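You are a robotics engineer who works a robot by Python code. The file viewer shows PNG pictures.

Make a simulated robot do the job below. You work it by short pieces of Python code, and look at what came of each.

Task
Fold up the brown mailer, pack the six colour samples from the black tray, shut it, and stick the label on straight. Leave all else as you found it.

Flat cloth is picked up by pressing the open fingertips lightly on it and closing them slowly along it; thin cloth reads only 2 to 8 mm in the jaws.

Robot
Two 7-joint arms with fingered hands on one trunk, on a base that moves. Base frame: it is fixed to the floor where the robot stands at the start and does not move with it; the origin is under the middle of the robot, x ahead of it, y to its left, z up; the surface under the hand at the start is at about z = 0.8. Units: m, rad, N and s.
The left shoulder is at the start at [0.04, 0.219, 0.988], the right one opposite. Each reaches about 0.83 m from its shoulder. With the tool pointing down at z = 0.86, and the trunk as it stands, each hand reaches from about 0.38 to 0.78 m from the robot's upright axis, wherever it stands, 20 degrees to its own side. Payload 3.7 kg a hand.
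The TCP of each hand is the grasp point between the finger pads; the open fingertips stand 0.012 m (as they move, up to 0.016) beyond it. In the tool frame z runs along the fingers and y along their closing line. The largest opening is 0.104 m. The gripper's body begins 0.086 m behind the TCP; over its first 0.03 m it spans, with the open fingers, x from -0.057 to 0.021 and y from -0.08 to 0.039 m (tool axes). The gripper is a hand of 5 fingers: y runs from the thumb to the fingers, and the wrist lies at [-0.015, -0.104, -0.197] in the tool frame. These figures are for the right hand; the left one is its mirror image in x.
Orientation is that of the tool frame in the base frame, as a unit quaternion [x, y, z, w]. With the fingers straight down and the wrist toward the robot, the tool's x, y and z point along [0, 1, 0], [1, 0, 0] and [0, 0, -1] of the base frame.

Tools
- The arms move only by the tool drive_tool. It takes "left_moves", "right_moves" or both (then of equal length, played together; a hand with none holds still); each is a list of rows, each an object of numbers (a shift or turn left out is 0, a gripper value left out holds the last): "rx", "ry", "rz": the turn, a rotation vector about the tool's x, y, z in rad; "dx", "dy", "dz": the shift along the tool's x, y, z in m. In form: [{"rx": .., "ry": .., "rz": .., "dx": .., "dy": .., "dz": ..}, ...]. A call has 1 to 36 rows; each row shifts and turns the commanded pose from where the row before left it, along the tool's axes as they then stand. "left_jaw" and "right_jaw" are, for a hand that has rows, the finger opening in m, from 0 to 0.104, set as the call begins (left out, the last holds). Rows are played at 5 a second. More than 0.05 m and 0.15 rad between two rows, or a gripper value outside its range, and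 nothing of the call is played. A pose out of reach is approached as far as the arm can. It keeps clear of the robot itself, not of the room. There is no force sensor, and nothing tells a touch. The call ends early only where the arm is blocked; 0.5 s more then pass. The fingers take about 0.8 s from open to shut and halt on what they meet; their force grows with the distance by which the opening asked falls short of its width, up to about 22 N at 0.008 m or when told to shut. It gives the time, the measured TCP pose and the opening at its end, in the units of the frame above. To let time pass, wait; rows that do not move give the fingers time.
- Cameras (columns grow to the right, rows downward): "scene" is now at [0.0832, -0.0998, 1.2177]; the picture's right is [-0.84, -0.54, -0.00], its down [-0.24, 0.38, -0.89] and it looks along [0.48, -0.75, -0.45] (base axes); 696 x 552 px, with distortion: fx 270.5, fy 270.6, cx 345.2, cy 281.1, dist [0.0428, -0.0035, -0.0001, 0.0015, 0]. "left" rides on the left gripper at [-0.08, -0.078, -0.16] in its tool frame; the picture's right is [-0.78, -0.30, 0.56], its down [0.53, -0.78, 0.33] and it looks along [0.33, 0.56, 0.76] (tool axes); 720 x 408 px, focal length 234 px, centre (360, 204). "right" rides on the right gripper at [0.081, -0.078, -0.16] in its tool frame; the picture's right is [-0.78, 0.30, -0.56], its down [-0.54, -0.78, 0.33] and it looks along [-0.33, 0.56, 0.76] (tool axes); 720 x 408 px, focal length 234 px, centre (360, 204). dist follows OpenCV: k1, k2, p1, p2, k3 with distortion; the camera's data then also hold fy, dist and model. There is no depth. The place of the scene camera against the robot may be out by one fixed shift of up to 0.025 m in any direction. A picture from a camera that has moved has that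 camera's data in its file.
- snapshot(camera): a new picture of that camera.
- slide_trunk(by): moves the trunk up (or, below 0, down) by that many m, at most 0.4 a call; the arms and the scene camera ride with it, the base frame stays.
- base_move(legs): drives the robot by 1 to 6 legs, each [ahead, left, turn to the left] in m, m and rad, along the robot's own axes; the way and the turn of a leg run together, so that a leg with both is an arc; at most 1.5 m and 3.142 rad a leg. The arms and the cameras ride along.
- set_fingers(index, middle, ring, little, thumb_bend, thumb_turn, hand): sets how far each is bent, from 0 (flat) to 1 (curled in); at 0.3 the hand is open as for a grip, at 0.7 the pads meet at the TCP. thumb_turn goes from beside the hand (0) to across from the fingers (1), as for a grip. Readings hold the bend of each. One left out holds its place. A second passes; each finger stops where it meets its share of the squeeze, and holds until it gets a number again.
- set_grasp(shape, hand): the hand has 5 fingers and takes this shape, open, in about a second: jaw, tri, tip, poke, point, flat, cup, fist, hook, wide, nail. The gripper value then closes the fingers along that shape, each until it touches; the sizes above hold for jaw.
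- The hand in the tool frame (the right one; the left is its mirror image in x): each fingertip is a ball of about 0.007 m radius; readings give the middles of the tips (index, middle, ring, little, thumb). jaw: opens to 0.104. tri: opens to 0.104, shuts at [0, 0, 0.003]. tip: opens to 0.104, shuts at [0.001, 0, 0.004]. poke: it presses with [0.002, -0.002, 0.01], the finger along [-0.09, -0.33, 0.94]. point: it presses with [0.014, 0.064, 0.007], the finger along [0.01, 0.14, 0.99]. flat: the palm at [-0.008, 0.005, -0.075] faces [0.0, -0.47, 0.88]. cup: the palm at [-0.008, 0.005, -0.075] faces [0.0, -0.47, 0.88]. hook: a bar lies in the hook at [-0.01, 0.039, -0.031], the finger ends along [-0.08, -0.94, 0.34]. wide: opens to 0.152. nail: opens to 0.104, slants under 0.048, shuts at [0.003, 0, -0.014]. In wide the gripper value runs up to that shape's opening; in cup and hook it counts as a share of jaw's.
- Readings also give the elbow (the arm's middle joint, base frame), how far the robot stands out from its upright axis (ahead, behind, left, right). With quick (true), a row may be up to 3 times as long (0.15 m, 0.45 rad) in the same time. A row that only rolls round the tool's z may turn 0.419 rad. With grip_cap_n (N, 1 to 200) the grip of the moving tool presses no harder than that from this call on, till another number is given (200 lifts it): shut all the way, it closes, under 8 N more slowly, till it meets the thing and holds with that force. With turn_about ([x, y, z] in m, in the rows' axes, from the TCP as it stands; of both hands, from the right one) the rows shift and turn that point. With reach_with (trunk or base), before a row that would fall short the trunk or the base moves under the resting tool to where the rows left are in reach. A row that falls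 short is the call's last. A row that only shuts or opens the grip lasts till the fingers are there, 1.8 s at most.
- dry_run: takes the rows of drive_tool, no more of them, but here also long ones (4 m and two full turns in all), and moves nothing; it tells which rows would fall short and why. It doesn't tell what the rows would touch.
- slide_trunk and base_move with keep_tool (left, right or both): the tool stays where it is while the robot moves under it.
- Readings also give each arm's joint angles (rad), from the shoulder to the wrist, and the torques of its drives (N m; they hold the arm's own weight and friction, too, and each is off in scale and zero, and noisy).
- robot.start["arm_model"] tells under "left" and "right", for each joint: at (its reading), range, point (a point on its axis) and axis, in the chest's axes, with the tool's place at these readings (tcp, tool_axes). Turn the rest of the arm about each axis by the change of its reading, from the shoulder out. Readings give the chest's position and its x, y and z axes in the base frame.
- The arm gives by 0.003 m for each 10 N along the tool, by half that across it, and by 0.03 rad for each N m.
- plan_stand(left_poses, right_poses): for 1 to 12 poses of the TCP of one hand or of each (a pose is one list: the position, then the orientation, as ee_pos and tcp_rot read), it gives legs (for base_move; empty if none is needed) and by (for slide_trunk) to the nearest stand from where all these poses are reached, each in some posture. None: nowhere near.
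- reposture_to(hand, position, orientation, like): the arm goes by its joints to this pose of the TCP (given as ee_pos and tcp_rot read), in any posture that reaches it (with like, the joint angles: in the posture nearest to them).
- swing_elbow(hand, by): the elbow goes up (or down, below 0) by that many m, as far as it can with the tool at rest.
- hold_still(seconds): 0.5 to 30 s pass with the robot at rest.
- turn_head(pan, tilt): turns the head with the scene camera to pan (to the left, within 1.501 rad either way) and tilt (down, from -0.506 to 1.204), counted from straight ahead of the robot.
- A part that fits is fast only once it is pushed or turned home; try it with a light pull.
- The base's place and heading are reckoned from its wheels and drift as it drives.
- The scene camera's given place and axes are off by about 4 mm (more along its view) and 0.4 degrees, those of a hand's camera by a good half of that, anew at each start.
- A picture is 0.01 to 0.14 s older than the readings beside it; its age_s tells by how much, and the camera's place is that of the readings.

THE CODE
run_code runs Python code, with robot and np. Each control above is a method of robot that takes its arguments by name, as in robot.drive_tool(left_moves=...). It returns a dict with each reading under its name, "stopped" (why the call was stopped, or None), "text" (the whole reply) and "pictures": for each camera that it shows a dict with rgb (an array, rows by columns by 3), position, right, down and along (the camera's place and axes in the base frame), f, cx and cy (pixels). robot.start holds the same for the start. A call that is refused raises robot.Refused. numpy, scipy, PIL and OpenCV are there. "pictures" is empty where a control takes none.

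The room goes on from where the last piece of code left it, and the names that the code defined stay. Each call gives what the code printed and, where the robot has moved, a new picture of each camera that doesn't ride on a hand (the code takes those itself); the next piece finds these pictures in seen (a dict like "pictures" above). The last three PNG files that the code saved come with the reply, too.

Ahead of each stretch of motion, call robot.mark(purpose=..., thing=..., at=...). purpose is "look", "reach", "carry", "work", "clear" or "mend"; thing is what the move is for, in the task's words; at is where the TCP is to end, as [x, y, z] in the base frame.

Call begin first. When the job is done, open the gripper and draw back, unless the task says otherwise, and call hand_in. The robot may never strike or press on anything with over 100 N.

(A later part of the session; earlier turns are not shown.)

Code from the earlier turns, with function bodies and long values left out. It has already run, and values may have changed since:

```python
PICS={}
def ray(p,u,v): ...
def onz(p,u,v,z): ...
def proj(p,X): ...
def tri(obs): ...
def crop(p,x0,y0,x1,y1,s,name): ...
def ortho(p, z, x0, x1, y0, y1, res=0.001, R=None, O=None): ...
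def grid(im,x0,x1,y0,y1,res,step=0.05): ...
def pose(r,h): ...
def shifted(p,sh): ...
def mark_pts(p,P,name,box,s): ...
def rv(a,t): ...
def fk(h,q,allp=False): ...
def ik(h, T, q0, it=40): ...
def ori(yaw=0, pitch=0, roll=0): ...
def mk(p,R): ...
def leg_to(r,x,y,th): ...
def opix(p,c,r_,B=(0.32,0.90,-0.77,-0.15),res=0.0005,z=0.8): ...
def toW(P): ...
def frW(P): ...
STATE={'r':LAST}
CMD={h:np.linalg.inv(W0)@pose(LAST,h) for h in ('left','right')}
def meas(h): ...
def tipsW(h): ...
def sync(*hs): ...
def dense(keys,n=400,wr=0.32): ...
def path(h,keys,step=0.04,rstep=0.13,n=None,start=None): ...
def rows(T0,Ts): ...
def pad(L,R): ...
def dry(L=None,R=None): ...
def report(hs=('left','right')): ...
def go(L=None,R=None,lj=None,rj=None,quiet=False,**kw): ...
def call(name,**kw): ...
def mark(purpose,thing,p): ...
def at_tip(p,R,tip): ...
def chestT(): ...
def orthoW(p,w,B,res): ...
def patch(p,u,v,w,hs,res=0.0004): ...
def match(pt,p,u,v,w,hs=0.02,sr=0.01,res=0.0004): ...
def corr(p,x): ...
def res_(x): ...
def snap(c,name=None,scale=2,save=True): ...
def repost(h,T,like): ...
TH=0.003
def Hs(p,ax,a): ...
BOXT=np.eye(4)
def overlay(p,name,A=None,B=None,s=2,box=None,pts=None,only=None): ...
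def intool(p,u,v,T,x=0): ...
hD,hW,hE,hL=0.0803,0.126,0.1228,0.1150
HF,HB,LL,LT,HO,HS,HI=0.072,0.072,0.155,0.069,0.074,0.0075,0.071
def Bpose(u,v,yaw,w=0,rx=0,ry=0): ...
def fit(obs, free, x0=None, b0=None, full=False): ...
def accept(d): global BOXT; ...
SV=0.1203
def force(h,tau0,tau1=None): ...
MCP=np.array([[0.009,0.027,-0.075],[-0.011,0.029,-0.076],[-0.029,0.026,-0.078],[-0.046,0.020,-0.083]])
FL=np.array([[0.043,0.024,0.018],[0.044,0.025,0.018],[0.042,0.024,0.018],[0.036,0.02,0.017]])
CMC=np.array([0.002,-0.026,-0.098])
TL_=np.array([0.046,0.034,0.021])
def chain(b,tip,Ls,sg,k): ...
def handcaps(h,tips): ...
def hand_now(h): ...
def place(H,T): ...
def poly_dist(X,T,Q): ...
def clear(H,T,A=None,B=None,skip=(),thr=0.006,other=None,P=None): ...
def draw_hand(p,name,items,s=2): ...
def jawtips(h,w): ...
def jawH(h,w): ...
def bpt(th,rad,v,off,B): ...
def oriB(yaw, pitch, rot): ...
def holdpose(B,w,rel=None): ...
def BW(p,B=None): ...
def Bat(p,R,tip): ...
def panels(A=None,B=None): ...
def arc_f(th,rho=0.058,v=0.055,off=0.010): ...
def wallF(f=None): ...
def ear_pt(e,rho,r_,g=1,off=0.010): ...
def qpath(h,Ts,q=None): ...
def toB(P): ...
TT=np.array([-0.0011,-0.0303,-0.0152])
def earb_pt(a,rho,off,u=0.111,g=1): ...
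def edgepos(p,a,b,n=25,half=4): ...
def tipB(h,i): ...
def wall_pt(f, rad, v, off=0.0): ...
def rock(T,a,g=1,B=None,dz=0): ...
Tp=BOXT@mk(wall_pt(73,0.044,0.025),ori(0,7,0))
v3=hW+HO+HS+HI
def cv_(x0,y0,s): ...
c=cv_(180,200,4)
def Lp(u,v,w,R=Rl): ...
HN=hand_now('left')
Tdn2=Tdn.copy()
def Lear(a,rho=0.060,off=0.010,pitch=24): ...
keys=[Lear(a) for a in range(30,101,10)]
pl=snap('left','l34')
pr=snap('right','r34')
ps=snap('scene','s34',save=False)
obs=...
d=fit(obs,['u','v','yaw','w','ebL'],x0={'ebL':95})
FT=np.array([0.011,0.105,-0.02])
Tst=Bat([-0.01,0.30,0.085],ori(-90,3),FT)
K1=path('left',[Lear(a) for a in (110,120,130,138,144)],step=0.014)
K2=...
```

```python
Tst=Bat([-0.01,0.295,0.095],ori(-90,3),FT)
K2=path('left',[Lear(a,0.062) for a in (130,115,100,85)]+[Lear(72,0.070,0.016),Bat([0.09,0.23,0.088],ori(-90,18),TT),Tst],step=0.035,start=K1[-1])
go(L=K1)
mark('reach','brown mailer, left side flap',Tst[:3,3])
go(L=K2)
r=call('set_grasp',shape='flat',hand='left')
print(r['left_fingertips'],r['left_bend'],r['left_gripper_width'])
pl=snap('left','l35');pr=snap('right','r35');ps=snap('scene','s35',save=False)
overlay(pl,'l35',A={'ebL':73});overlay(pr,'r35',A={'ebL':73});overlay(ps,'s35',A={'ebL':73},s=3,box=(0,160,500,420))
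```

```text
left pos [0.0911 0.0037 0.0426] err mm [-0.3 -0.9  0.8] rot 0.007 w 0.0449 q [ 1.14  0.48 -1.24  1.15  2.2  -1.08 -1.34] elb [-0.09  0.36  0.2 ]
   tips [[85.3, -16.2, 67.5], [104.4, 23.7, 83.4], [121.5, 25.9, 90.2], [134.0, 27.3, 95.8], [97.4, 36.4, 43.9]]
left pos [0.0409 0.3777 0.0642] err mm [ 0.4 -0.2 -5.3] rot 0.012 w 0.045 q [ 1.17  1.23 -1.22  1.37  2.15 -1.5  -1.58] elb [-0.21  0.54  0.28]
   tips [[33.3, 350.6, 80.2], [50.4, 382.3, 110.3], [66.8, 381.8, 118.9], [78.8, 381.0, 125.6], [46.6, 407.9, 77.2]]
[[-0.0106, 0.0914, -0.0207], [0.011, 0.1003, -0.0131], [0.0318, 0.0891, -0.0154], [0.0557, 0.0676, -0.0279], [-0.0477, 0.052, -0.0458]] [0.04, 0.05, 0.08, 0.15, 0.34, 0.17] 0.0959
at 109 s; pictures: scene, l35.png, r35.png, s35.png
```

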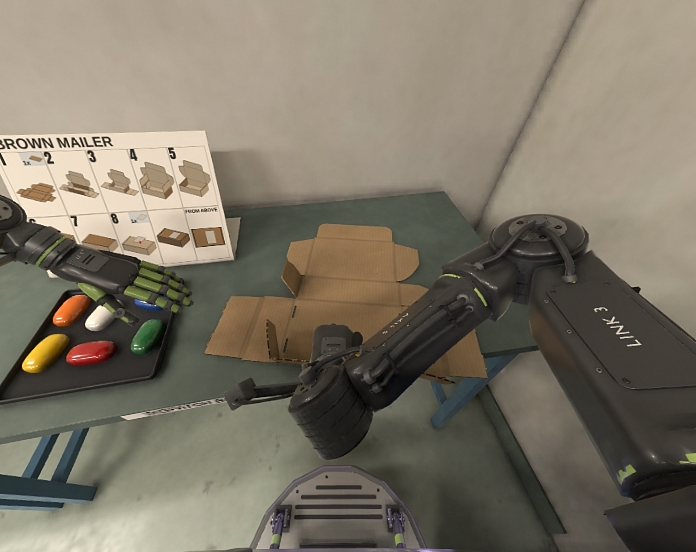

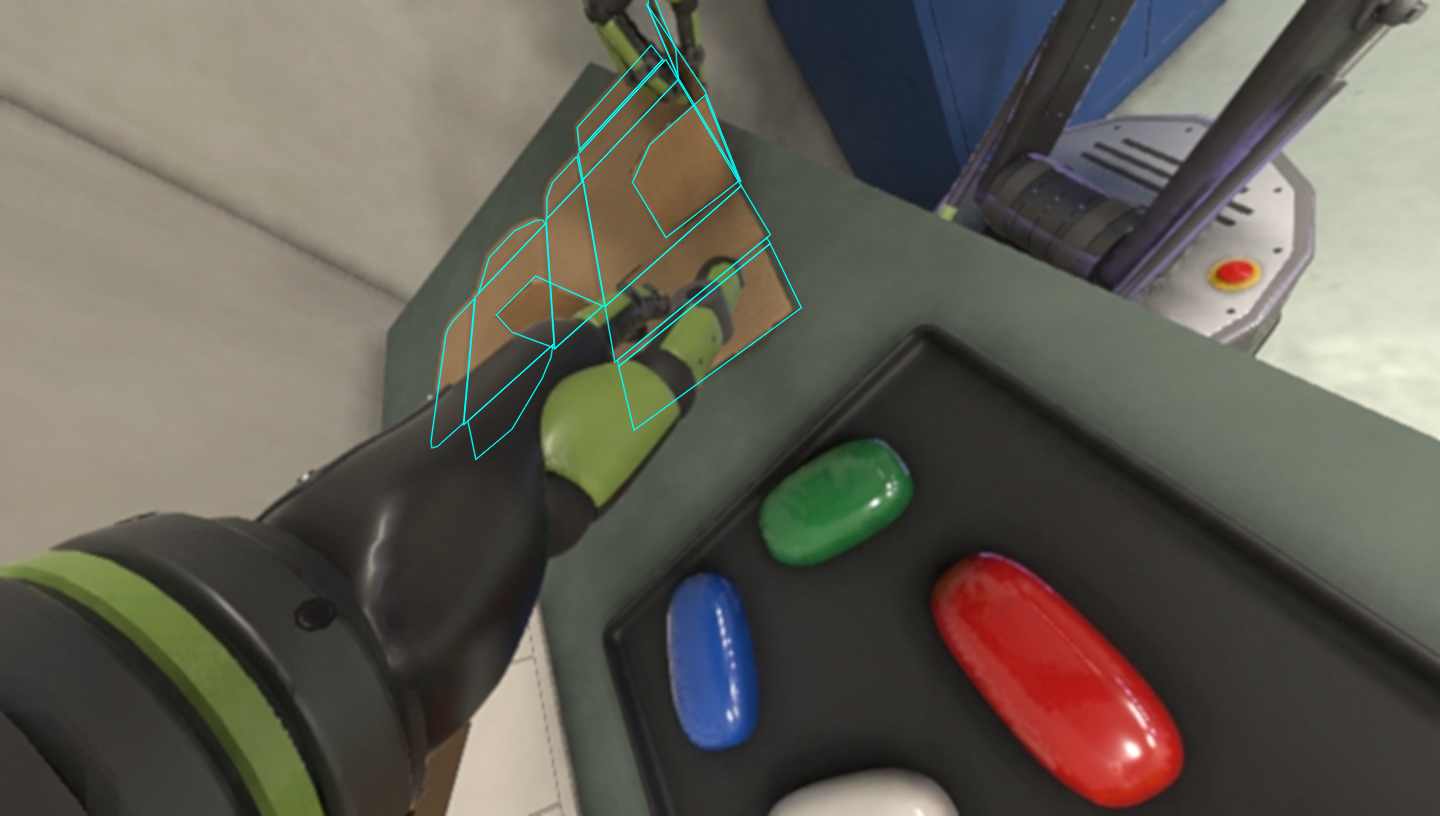

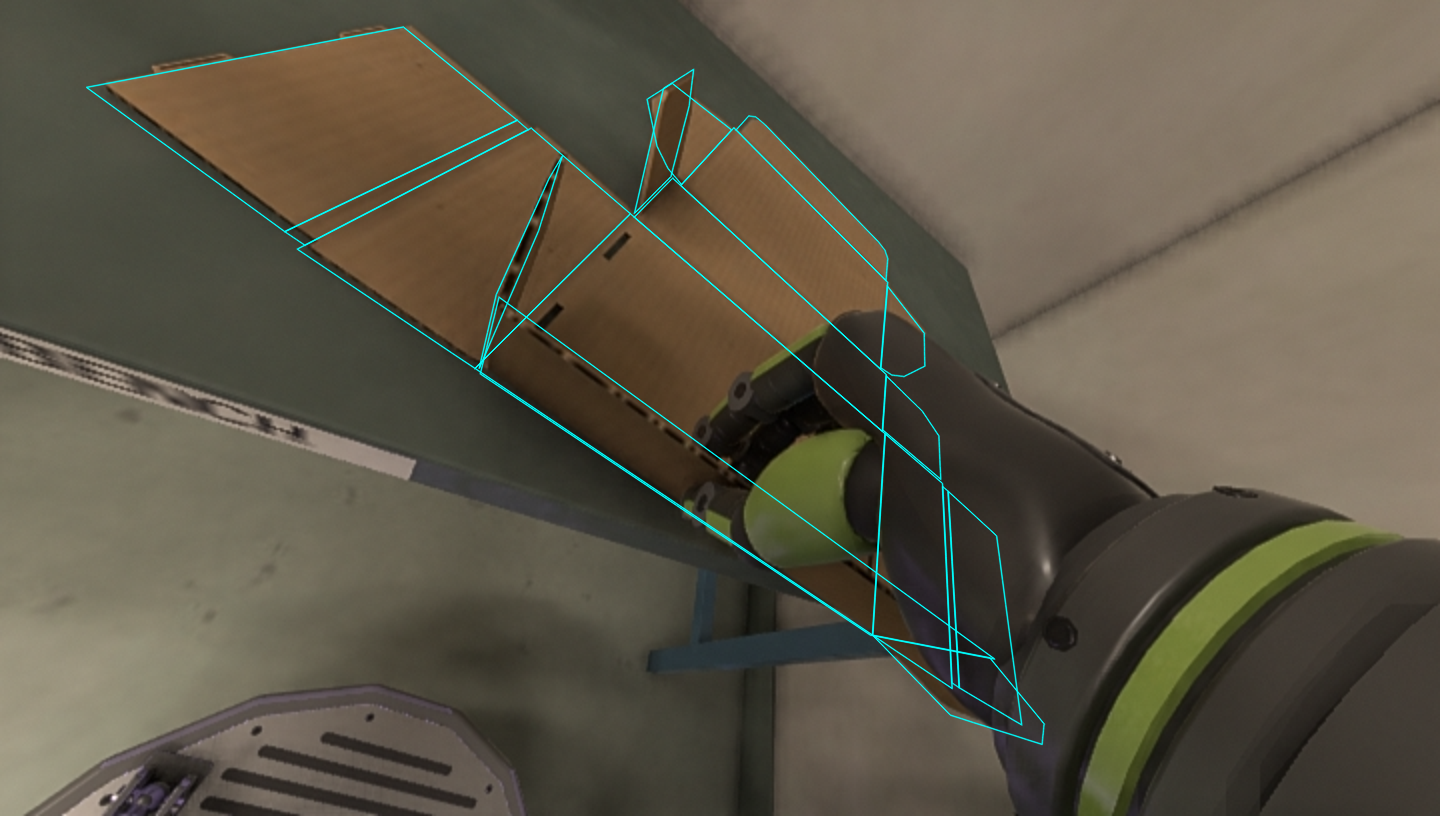

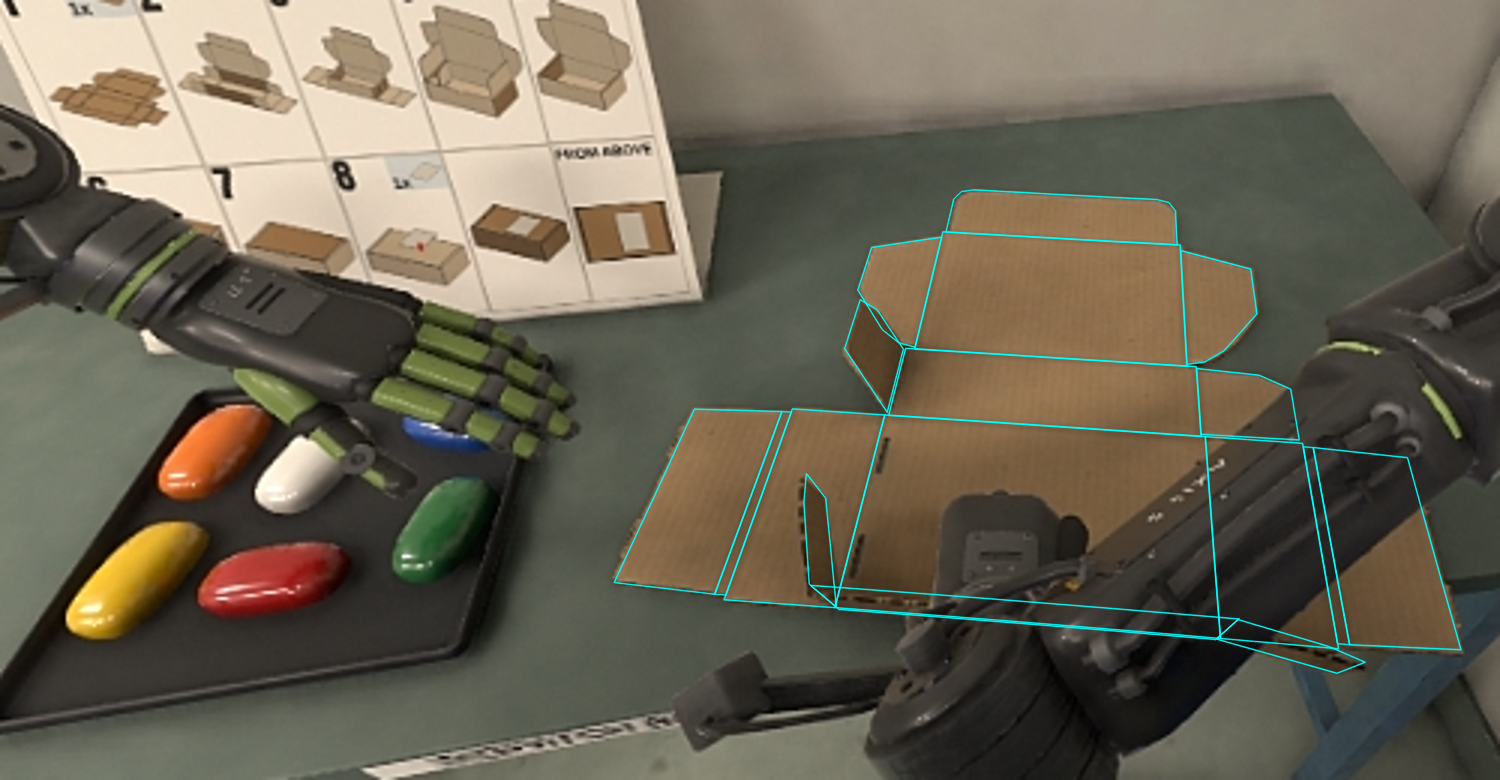

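```python
r=robot.snapshot(camera='left');STATE['r']=r if 'left_fingertips' in r else STATE['r']
print(list(r.keys())[:8]);report()
print(STATE['r']['left_fingertips'],STATE['r']['left_bend'])
crop(PICS['l35'],280,140,720,408,3,'a');crop(PICS['s35'],0,270,220,410,6,'b')
```

```text
['stopped', 'text', 'taken', 'pictures']
left pos [0.041  0.3772 0.0646] err mm [ 0.6 -0.7 -4.9] rot 0.014 w 0.0959 q [ 1.17  1.23 -1.22  1.37  2.15 -1.5  -1.58] elb [-0.21  0.54  0.28]
   tips [[10.8, 291.8, 90.8], [29.9, 278.0, 84.0], [52.7, 284.5, 85.7], [80.7, 301.0, 97.1], [-16.7, 339.8, 113.1]]
right pos [-0.1138  0.0264  0.0418] err mm [-1.3  0.9  5.3] rot 0.012 w 0.0 q [ 1.46  0.14 -1.87  2.32  0.65 -1.89  2.18] elb [-0.12 -0.23  0.28]
   tips [[-106.9, 35.3, 38.9], [-111.0, 15.5, 39.8], [-115.0, -0.5, 43.4], [-117.4, -16.4, 54.4], [-120.0, 28.0, 37.9]]
[[-0.0106, 0.0914, -0.0207], [0.011, 0.1003, -0.0131], [0.0318, 0.0891, -0.0154], [0.0557, 0.0676, -0.0279], [-0.0477, 0.052, -0.0458]] [0.04, 0.05, 0.08, 0.15, 0.34, 0.17]
at 109 s; pictures: a.png, b.png
```

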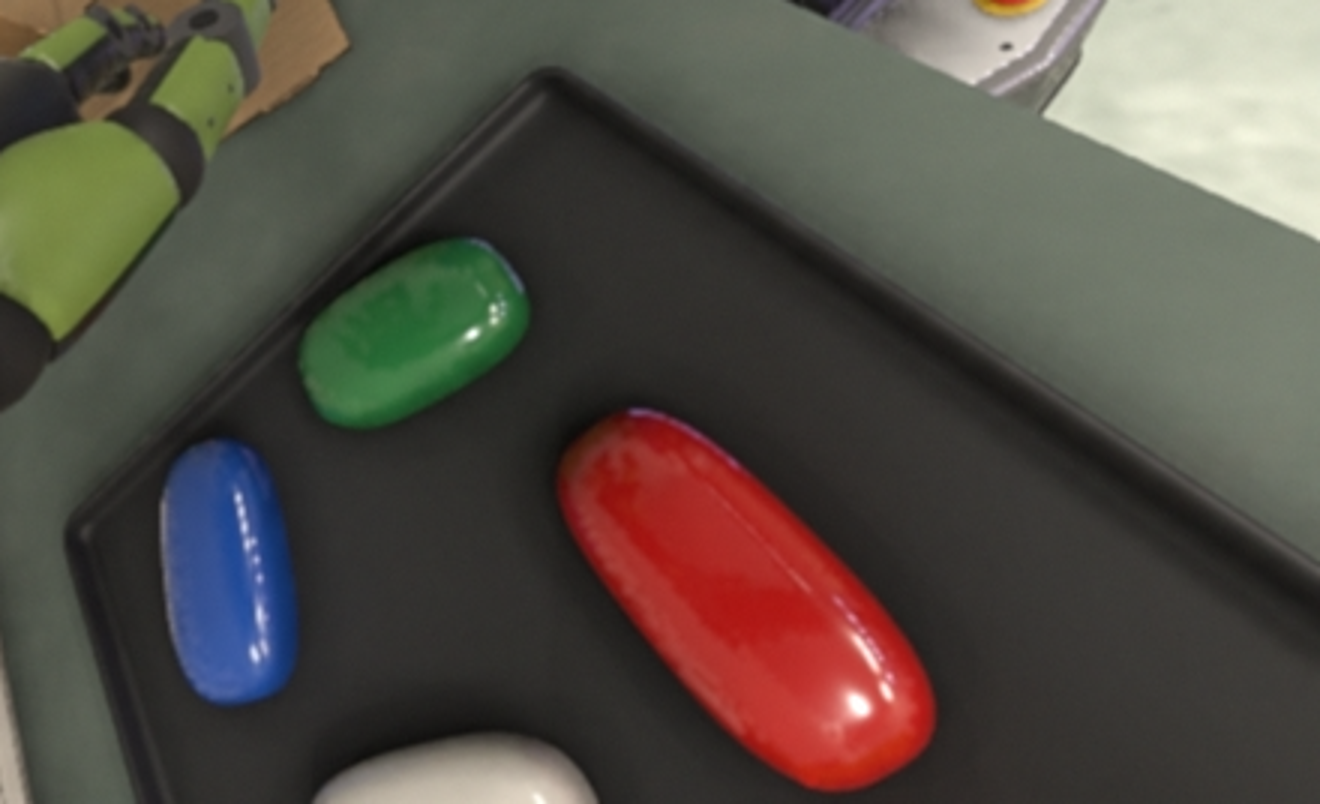

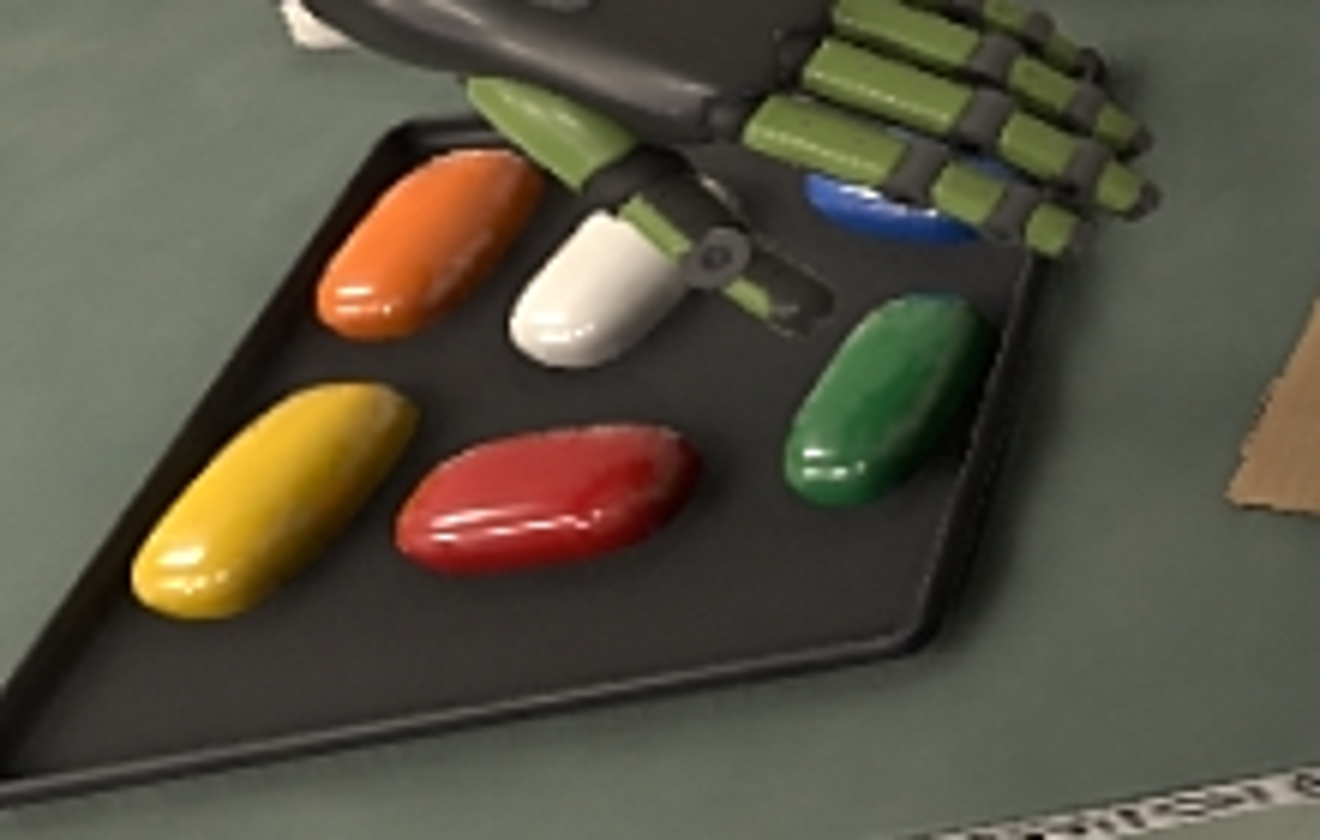

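```python
pl,ps=PICS['l35'],PICS['s35']
def t2(a_,b_):
    X,e=tri([(pl,280+a_[0]/3-.5,140+a_[1]/3-.5),(ps,b_[0]/6-.5,270+b_[1]/6-.5)]);return np.round(toW(X),4),np.round(e,4)
print('corner',t2((548,76),(912,640)));print('green',t2((415,332),(888,400)));print('red',t2((745,600),(548,500)))
HFl=hand_now('left');FT=np.array([0.011,0.1003,-0.0131])
def Lf(p,pitch=5):return Bat(p,ori(-90,pitch),FT)
def side_pt(a,rho,off,u=0.0,g=1):
    t=np.radians(a);return np.array([u,g*(hW+rho*np.cos(t)+off*np.sin(t)),0.001+rho*np.sin(t)-off*np.cos(t)])
for pitch in (0,5,10):
    T=Lf([-0.005,0.29,0.012],pitch);X=place(HFl,T)
    m=X[:,1]>0.33
    print(pitch,'lowest over tray',(X[m,2]-HFl[2][m]).min(),HFl[0][m][(X[m,2]-HFl[2][m]).argmin()],X[m][(X[m,2]-HFl[2][m]).argmin()])
    Bt=rock(BOXT,6)
    for v in (0.27,0.25,0.23,0.21,0.19):print('  ',v,clear(HFl,Lf([-0.005,v,0.012],pitch),A={'ebL':72,'oR':6},B=Bt,thr=0.008))
```

```text
corner (array([-0.0713,  0.3508,  0.0089]), array([0.0033, 0.0033]))
green (array([0.0164, 0.3862, 0.0095]), array([0.0017, 0.0017]))
red (array([-0.0038,  0.4824,  0.0051]), array([0.0012, 0.0012]))
0 lowest over tray 0.03299197197168024 t1 [-0.0008  0.3467  0.0425]
   0.27 {'m2-table': 5, 'r2-table': 7}
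   0.25 {'i0-iL': 4, 'i1-iL': -6, 'i2-iL': 1, 'm0-iL': 0, 'm1-iL': -2, 'r0-iL': 8, 'r1-iL': 2, 'r2-iL': 7, 'm2-table': 5, 'r2-table': 7}
   0.23 {'i0-iL': -3, 'i1-iL': -9, 'i2-iL': -1, 'm0-iL': -11, 'm1-iL': -10, 'm2-iL': 7, 'r0-iL': -9, 'r1-iL': -9, 'r2-iL': 5, 'l0-iL': 6, 'l1-iL': -8, 'l2-iL': -6, 't2-iL': -4, 'm2-table': 5, 'r2-table': 7}
   0.21 {'i0-iL': -1, 'i1-iL': -9, 'i2-iL': -3, 'm0-iL': -8, 'm1-iL': -9, 'm2-iL': 5, 'r0-iL': -7, 'r1-iL': -9, 'r2-iL': 3, 'l0-iL': 3, 'l1-iL': -9, 'l2-iL': -8, 't1-iL': -6, 't2-iL': -8, 'm2-table': 5, 'r2-table': 7}
   0.19 {'i1-oL': 2, 'i2-oL': 2, 'm1-oL': 3, 'm2-oL': 4, 'i1-sL': -5, 'i2-sL': -3, 'm1-sL': -2, 'm2-sL': 3, 'r1-sL': 3, 'r2-sL': 4, 'i0-iL': 1, 'i1-iL': -10, 'i2-iL': -5, 'm0-iL': -6, 'm1-iL': -9, 'm2-iL': 3, 'r0-iL': -5, 'r1-iL': -10, 'r2-iL': 1, 'l0-iL': 5, 'l1-iL': -8, 'l2-iL': -7, 't1-iL': -11, 't2-iL': -8, 'm2-table': 5, 'r2-table': 7}
5 lowest over tray 0.026846461025786535 t1 [-0.0002  0.349   0.0363]
   0.27 {'m2-table': 5, 'r2-table': 6}
   0.25 {'i0-iL': 6, 'i1-iL': -2, 'i2-iL': 3, 'm0-iL': 3, 'm1-iL': 1, 'r1-iL': 5, 'm2-table': 5, 'r2-table': 6}
   0.23 {'i0-iL': -7, 'i1-iL': -9, 'i2-iL': 1, 'm0-iL': -11, 'm1-iL': -7, 'r0-iL': -9, 'r1-iL': -8, 'r2-iL': 8, 'l0-iL': 6, 'l1-iL': -5, 'l2-iL': -2, 't2-iL': -1, 'm2-table': 5, 'r2-table': 6}
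   0.21 {'i0-iL': -5, 'i1-iL': -9, 'i2-iL': -1, 'm0-iL': -10, 'm1-iL': -9, 'm2-iL': 6, 'r0-iL': -11, 'r1-iL': -10, 'r2-iL': 5, 'l0-iL': -3, 'l1-iL': -9, 'l2-iL': -4, 't1-iL': -1, 't2-iL': -7, 'm2-table': 5, 'r2-table': 6}
   0.19 {'i1-oL': 4, 'i2-oL': 4, 'm1-oL': 4, 'm2-oL': 6, 'i1-sL': -2, 'i2-sL': -1, 'm1-sL': 1, 'm2-sL': 4, 'r1-sL': 5, 'r2-sL': 7, 'i0-iL': -3, 'i1-iL': -10, 'i2-iL': -3, 'm0-iL': -10, 'm1-iL': -9, 'm2-iL': 4, 'r0-iL': -9, 'r1-iL': -9, 'r2-iL': 3, 'l0-iL': -1, 'l1-iL': -9, 'l2-iL': -6, 't1-iL': -9, 't2-iL': -8, 'm2-table': 5, 'r2-table': 6}
10 lowest over tray 0.020515658810691506 t1 [0.0002 0.3508 0.03  ]
   0.27 {'m2-table': 5, 'r2-table': 5}
   0.25 {'i1-iL': 1, 'i2-iL': 5, 'm0-iL': 7, 'm1-iL': 4, 'm2-table': 5, 'r2-table': 5}
   0.23 {'i0-iL': -11, 'i1-iL': -10, 'i2-iL': 3, 'm0-iL': -7, 'm1-iL': -3, 'r0-iL': -4, 'r1-iL': -3, 'l0-iL': 7, 'l1-iL': 0, 'l2-iL': 2, 't2-iL': 4, 'm2-table': 5, 'r2-table': 5}
   0.21 {'i0-iL': -9, 'i1-iL': -10, 'i2-iL': 1, 'm0-iL': -10, 'm1-iL': -5, 'm2-iL': 8, 'r0-iL': -10, 'r1-iL': -6, 'r2-iL': 8, 'l0-iL': -8, 'l1-iL': -10, 'l2-iL': 0, 't1-iL': 5, 't2-iL': -2, 'm2-table': 5, 'r2-table': 5}
   0.19 {'i1-oL': 7, 'i2-oL': 6, 'm1-oL': 6, 'm2-oL': 7, 'i1-sL': 0, 'i2-sL': 2, 'm1-sL': 3, 'm2-sL': 6, 'r1-sL': 8, 'i0-iL': -7, 'i1-iL': -10, 'i2-iL': -1, 'palm-iL': 6, 'm0-iL': -11, 'm1-iL': -8, 'm2-iL': 6, 'r0-iL': -10, 'r1-iL': -8, 'r2-iL': 6, 'l0-iL': -6, 'l1-iL': -9, 'l2-iL': -2, 't1-iL': -2, 't2-iL': -4, 'm2-table': 5, 'r2-table': 5}
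at 109 s; pictures: none, as the robot has not moved
```

```python
Tg=mk([-0.1130,0.0260,0.0445],Tp[:3,:3])
Rk=path('right',[Tg],n=1)+path('right',[rock(Tg,3.5),rock(Tg,7)],n=4,start=Tg)
TL1=Lf([-0.015,0.287,0.016],4)
Lk=path('left',[TL1],n=5)
mark('reach','brown mailer, left side flap',TL1[:3,3])
go(Lk,Rk)
pl=snap('left','l36');pr=snap('right','r36');ps=snap('scene','s36',save=False)
Bt=rock(BOXT,7)
overlay(pl,'l36',A={'ebL':72,'oR':7},B=Bt);overlay(pr,'r36',A={'ebL':72,'oR':7},B=Bt);overlay(ps,'s36',A={'ebL':72,'oR':7},B=Bt,s=4,box=(140,200,500,400))
```

```text
left pos [ 0.0322  0.3662 -0.0063] err mm [-0.5 -0.5 -2.2] rot 0.008 w 0.0 q [ 1.01  1.2  -1.24  1.36  2.15 -1.34 -1.68] elb [-0.21  0.54  0.25]
   tips [[-0.3, 276.9, 24.1], [20.5, 261.1, 20.8], [43.6, 266.6, 24.3], [71.0, 283.2, 34.9], [-19.3, 323.5, 44.1]]
right pos [-0.1152  0.0202  0.0637] err mm [-0.7  0.7  1.6] rot 0.007 w 0.0 q [ 1.48  0.23 -1.85  2.42  0.6  -1.84  2.22] elb [-0.13 -0.26  0.28]
   tips [[-108.5, 25.1, 63.1], [-111.4, 9.1, 59.7], [-114.9, -6.8, 61.1], [-120.6, -22.5, 70.7], [-122.0, 21.4, 59.8]]
at 111 s; pictures: scene, l36.png, r36.png, s36.png
```

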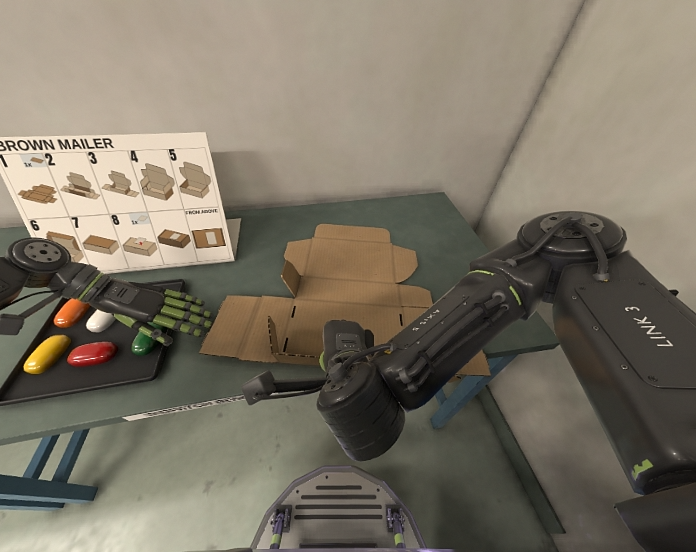

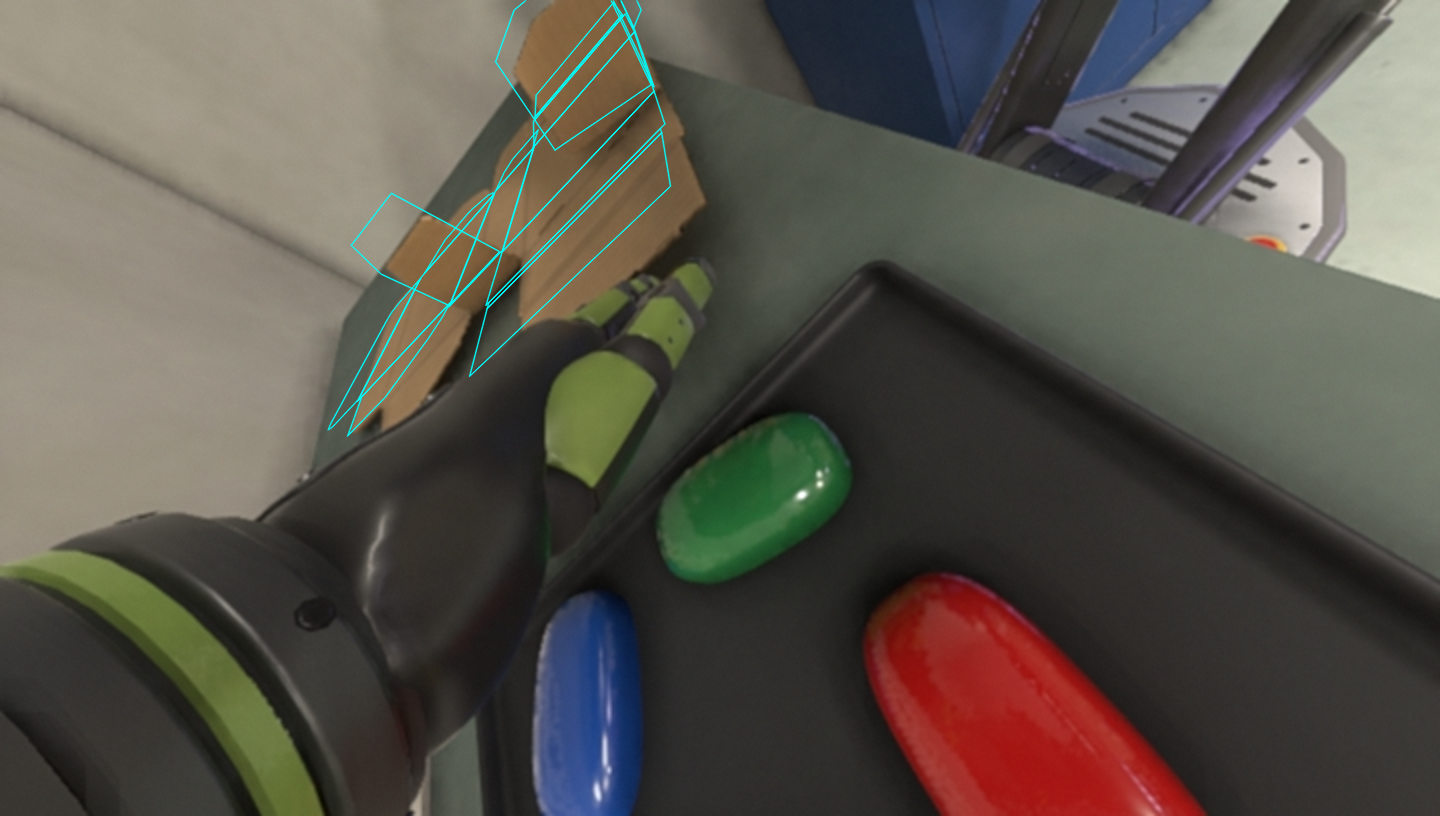

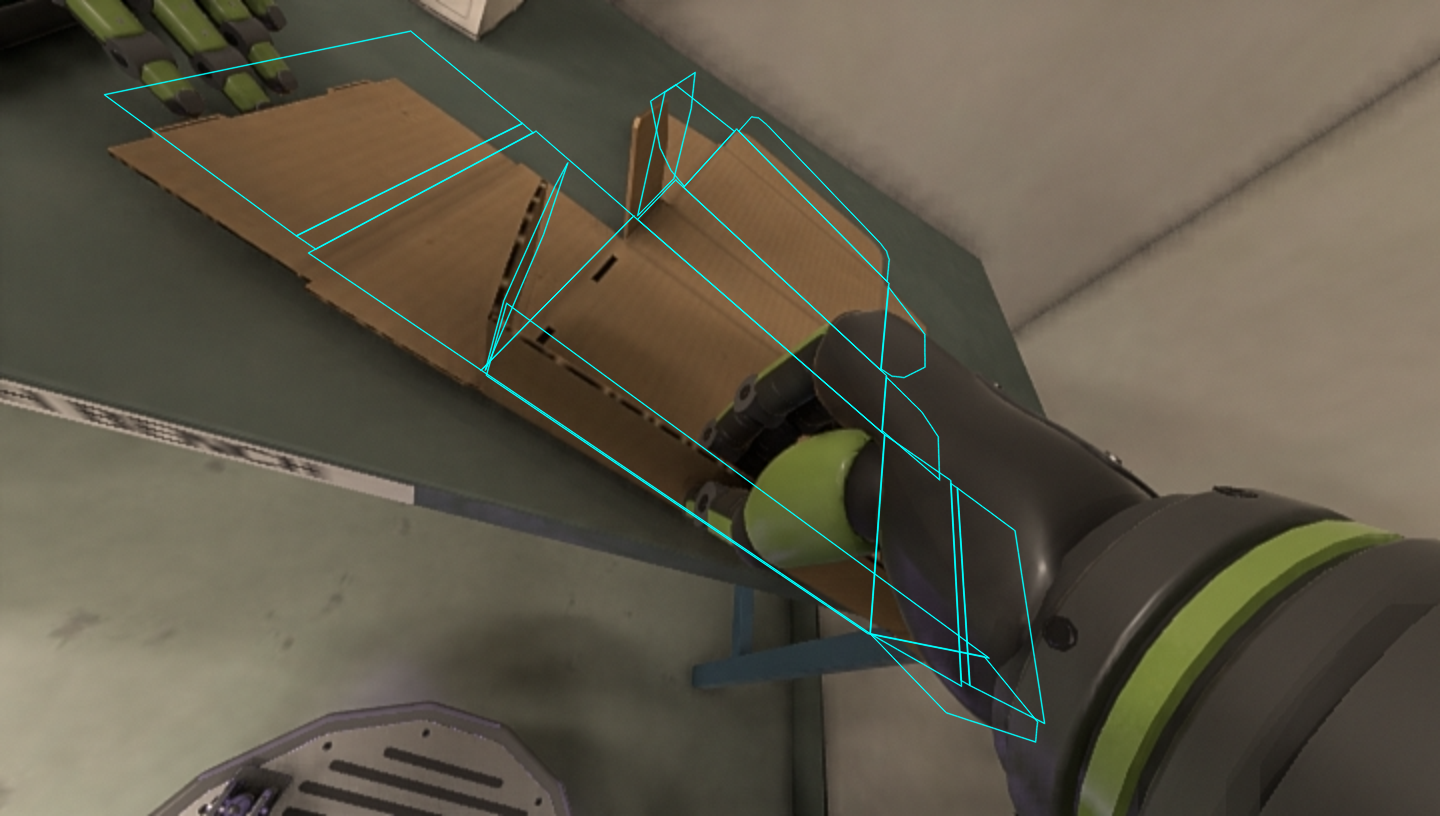

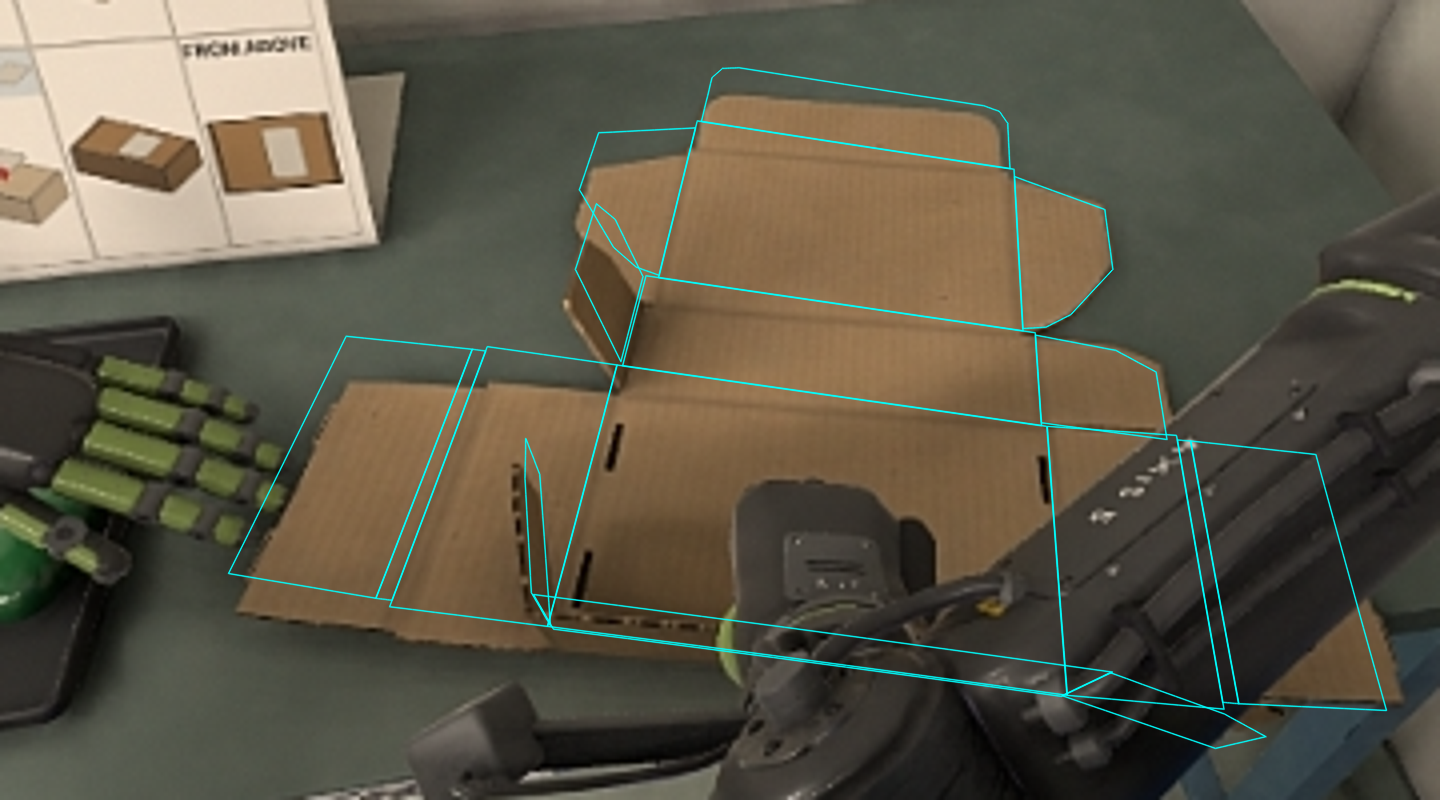

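```python
c2=cv_(140,200,4)
obs=[('l36','iL',(-0.0737,v3),706,203),('l36','oL',(-hD,hW+HO),683,132),
('r36','iL',(-0.0737,v3),108,151),('r36','iL',(0.0737,v3),398,79),('r36','oL',(-hD,hW+HO),304,287),('r36','base',(0.0585,SV,TH),615,257),('r36','base',(0.0265,SV,TH),595,280),
('s36','iL',(-0.0737,v3),*c2(236,610)),('s36','iL',(0.0737,v3),*c2(348,382)),('s36','iR',(-0.0737,-v3),*c2(1403,701)),('s36','base',(0.0585,SV,TH),*c2(620,424)),('s36','base',(0.0265,SV,TH),*c2(610,470)),('s36','base',(-0.0265,SV,TH),*c2(588,551)),('s36','base',(-0.0585,SV,TH),*c2(578,606)),('s36','base',(0.0585,-SV,TH),*c2(1042,457)),('s36','base',(0.0265,-SV,TH),*c2(1047,502))]
d=fit(obs,['u','v','yaw','w','rx','ry','oL','oR'])
Bt=Bpose(**{k:d[k] for k in ['u','v','yaw','w','rx','ry']});At={k:d[k] for k in ['oL','oR']};At['ebL']=72
P=panels(At,Bt)
for n in ['base','iL']:print(n,np.round(P[n][1]*1e3).tolist())
r=STATE['r'];print(r['left_fingertips'],r['left_bend'],r['left_shape'])
```

```text
{'u': -0.0327, 'v': -0.0179, 'yaw': -11.9344, 'w': 0.0107, 'rx': 3.0275, 'ry': 3.4461, 'oL': 0.4003, 'oR': 3.5753} res [ 0.6 -1.   2.1  0.  -0.1 -0.4  0.2  0.8 -0.   0.1 -0.   0.2 -0.7  0.5
  0.8 -1.2  1.5 -1.6 -0.2 -0.2  0.1 -1.3 -0.3 -1.5  0.  -1.  -1.  -0.8
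  0.  -0.2 -0.   0.2]
base [[-138.0, -124.0, 10.0], [19.0, -158.0, 1.0], [72.0, 88.0, 14.0], [-85.0, 122.0, 24.0]]
iL [[-64.0, 200.0, 28.0], [-47.0, 267.0, 32.0], [97.0, 237.0, 23.0], [86.0, 169.0, 19.0]]
[[-0.0121, 0.0962, -0.0235], [0.0116, 0.1068, -0.0193], [0.033, 0.0967, -0.0235], [0.0561, 0.0753, -0.0355], [-0.0407, 0.0564, -0.0466]] [0.0, 0.0, 0.0, 0.0, 0.32, 0.0] flat
at 111 s; pictures: none, as the robot has not moved
```

```python
HFl=hand_now('left');FT=np.array([0.0116,0.1068,-0.0193]);FLAT_L=np.array(STATE['r']['left_fingertips'])
accept({'u':-0.0305,'v':-0.0165,'yaw':-12.3,'ebL':72,'f':74})
print(tipB('left',1))
def lowtray(T):
    X=place(HFl,T);m=X[:,1]>0.338
    return round(float((X[m,2]-HFl[2][m]).min()),4)
A1=Lf([-0.015,0.279,0.0115],4);A2=Lf([-0.015,0.256,0.0125],7)
for T in (meas('left'),A1,A2):print(lowtray(T),clear(HFl,T,A=At,B=Bt,thr=0.008))
A3=Lf([-0.015,0.243,0.036],12);A4=Lf(side_pt(25,0.062,0.0105,-0.015),12)
print(lowtray(A3),clear(HFl,A3,A={'oL':15,'sL':6,'iL':6},thr=0.008))
print(lowtray(A4),clear(HFl,A4,A={'oL':25},thr=0.008))
HRn=hand_now('right')
for a in (40,60,75,90):
    T=Lf(side_pt(a,0.060,0.0105,-0.015),12);print(a,clear(HFl,T,A={'oL':a},thr=0.008,other=(HRn,Tdn2)))
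dry([A1,A2,A3,A4]+[Lf(side_pt(a,0.060,0.0105,-0.015),12) for a in (40,60,75,90)])
```

```text
[-0.0093  0.2821  0.0208]
0.0342 {'m2-iL': 2}
0.0254 {'i2-table': 8, 'm2-table': 4, 'r2-table': 8}
0.0341 {'i1-iL': 1, 'i2-iL': 1, 'm1-iL': -4, 'm2-iL': -2, 'r1-iL': -1, 'r2-iL': -2, 'l2-iL': 6, 'm2-table': 5}
0.051 {'i1-iL': 0, 'i2-iL': 1, 'm1-iL': -3, 'm2-iL': -2, 'r1-iL': 0, 'r2-iL': 1, 'l2-iL': 6}
0.0643 {'i2-oL': 5, 'm1-oL': 3, 'm2-oL': 2, 'r2-oL': 5, 'i1-sL': 7, 'i2-sL': 5, 'm1-sL': 1, 'm2-sL': 3, 'r1-sL': 6, 'r2-sL': 5, 'i0-iL': 3, 'i1-iL': 4, 'i2-iL': 5, 'palm-iL': 4, 'm0-iL': 1, 'm1-iL': 1, 'm2-iL': 3, 'r0-iL': 2, 'r1-iL': 3, 'r2-iL': 5, 'l0-iL': 1, 'l1-iL': 3, 'l2-iL': 6}
40 {'i2-oL': 8, 'm1-oL': 6, 'm2-oL': 2, 'r2-oL': 7, 'm1-sL': 6, 'm2-sL': 6, 'm1-iL': 6, 'm2-iL': 8}
60 {'m2-oL': 1}
75 {'m2-efL': 0, 'm2-oL': 1}
90 {'i2-efL': -2, 'm1-efL': 3, 'm2-efL': 0, 'm2-oL': 0}
every row is in reach
left fingertips at the last pose, as now bent (base frame): [[0.377, -0.422, 0.864], [0.392, -0.442, 0.863], [0.416, -0.442, 0.865], [0.446, -0.431, 0.872], [0.37, -0.37, 0.878]]
at 111 s; pictures: scene
```

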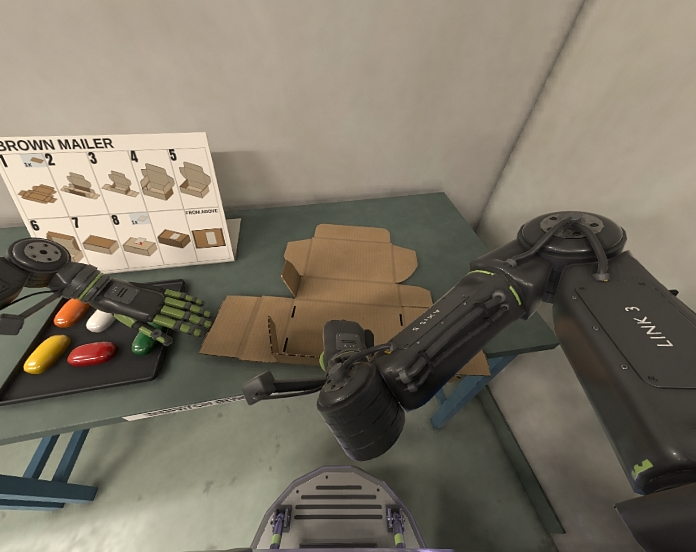

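```python
A1=Lf([-0.012,0.281,0.0115],4);A2=Lf([-0.012,0.260,0.012],7)
A3=Lf([-0.012,0.245,0.038],12);A4=Lf(side_pt(30,0.062,0.0105,-0.012),12)
L1=[A1]+path('left',[A2],n=2,start=A1)
L2=path('left',[A3],n=3,start=A2)
L3=[A3]+path('left',[A4],n=4,start=A3)
Rr=[CMD['right']]*3+path('right',[rock(Tg,3.5),Tg],n=3)+[Tdn2]*5
mark('work','brown mailer, left side wall',A4[:3,3])
go(L1+L2+L3,Rr)
pl=snap('left','l37');pr=snap('right','r37');ps=snap('scene','s37',save=False)
A={'oL':30}
overlay(pl,'l37',A=A);overlay(pr,'r37',A=A);overlay(ps,'s37',A=A,s=4,box=(140,200,500,400))
```

```text
left pos [ 0.0055  0.2686 -0.018 ] err mm [-1.7  1.2  0.2] rot 0.004 w 0.0 q [ 0.97  1.15 -1.29  1.54  2.23 -1.14 -1.57] elb [-0.2   0.53  0.24]
   tips [[-24.6, 185.1, 24.3], [-4.8, 168.9, 22.3], [18.1, 174.2, 25.7], [46.4, 191.9, 32.3], [-43.9, 232.6, 39.2]]
right pos [-0.1148  0.0256  0.0423] err mm [-2.3  0.1  5.8] rot 0.014 w 0.0 q [ 1.46  0.14 -1.87  2.32  0.65 -1.89  2.18] elb [-0.12 -0.23  0.27]
   tips [[-107.5, 32.0, 40.4], [-111.0, 14.1, 39.5], [-116.1, -1.2, 44.0], [-119.3, -15.8, 54.7], [-119.1, 27.1, 38.2]]
at 114 s; pictures: scene, l37.png, r37.png, s37.png
```

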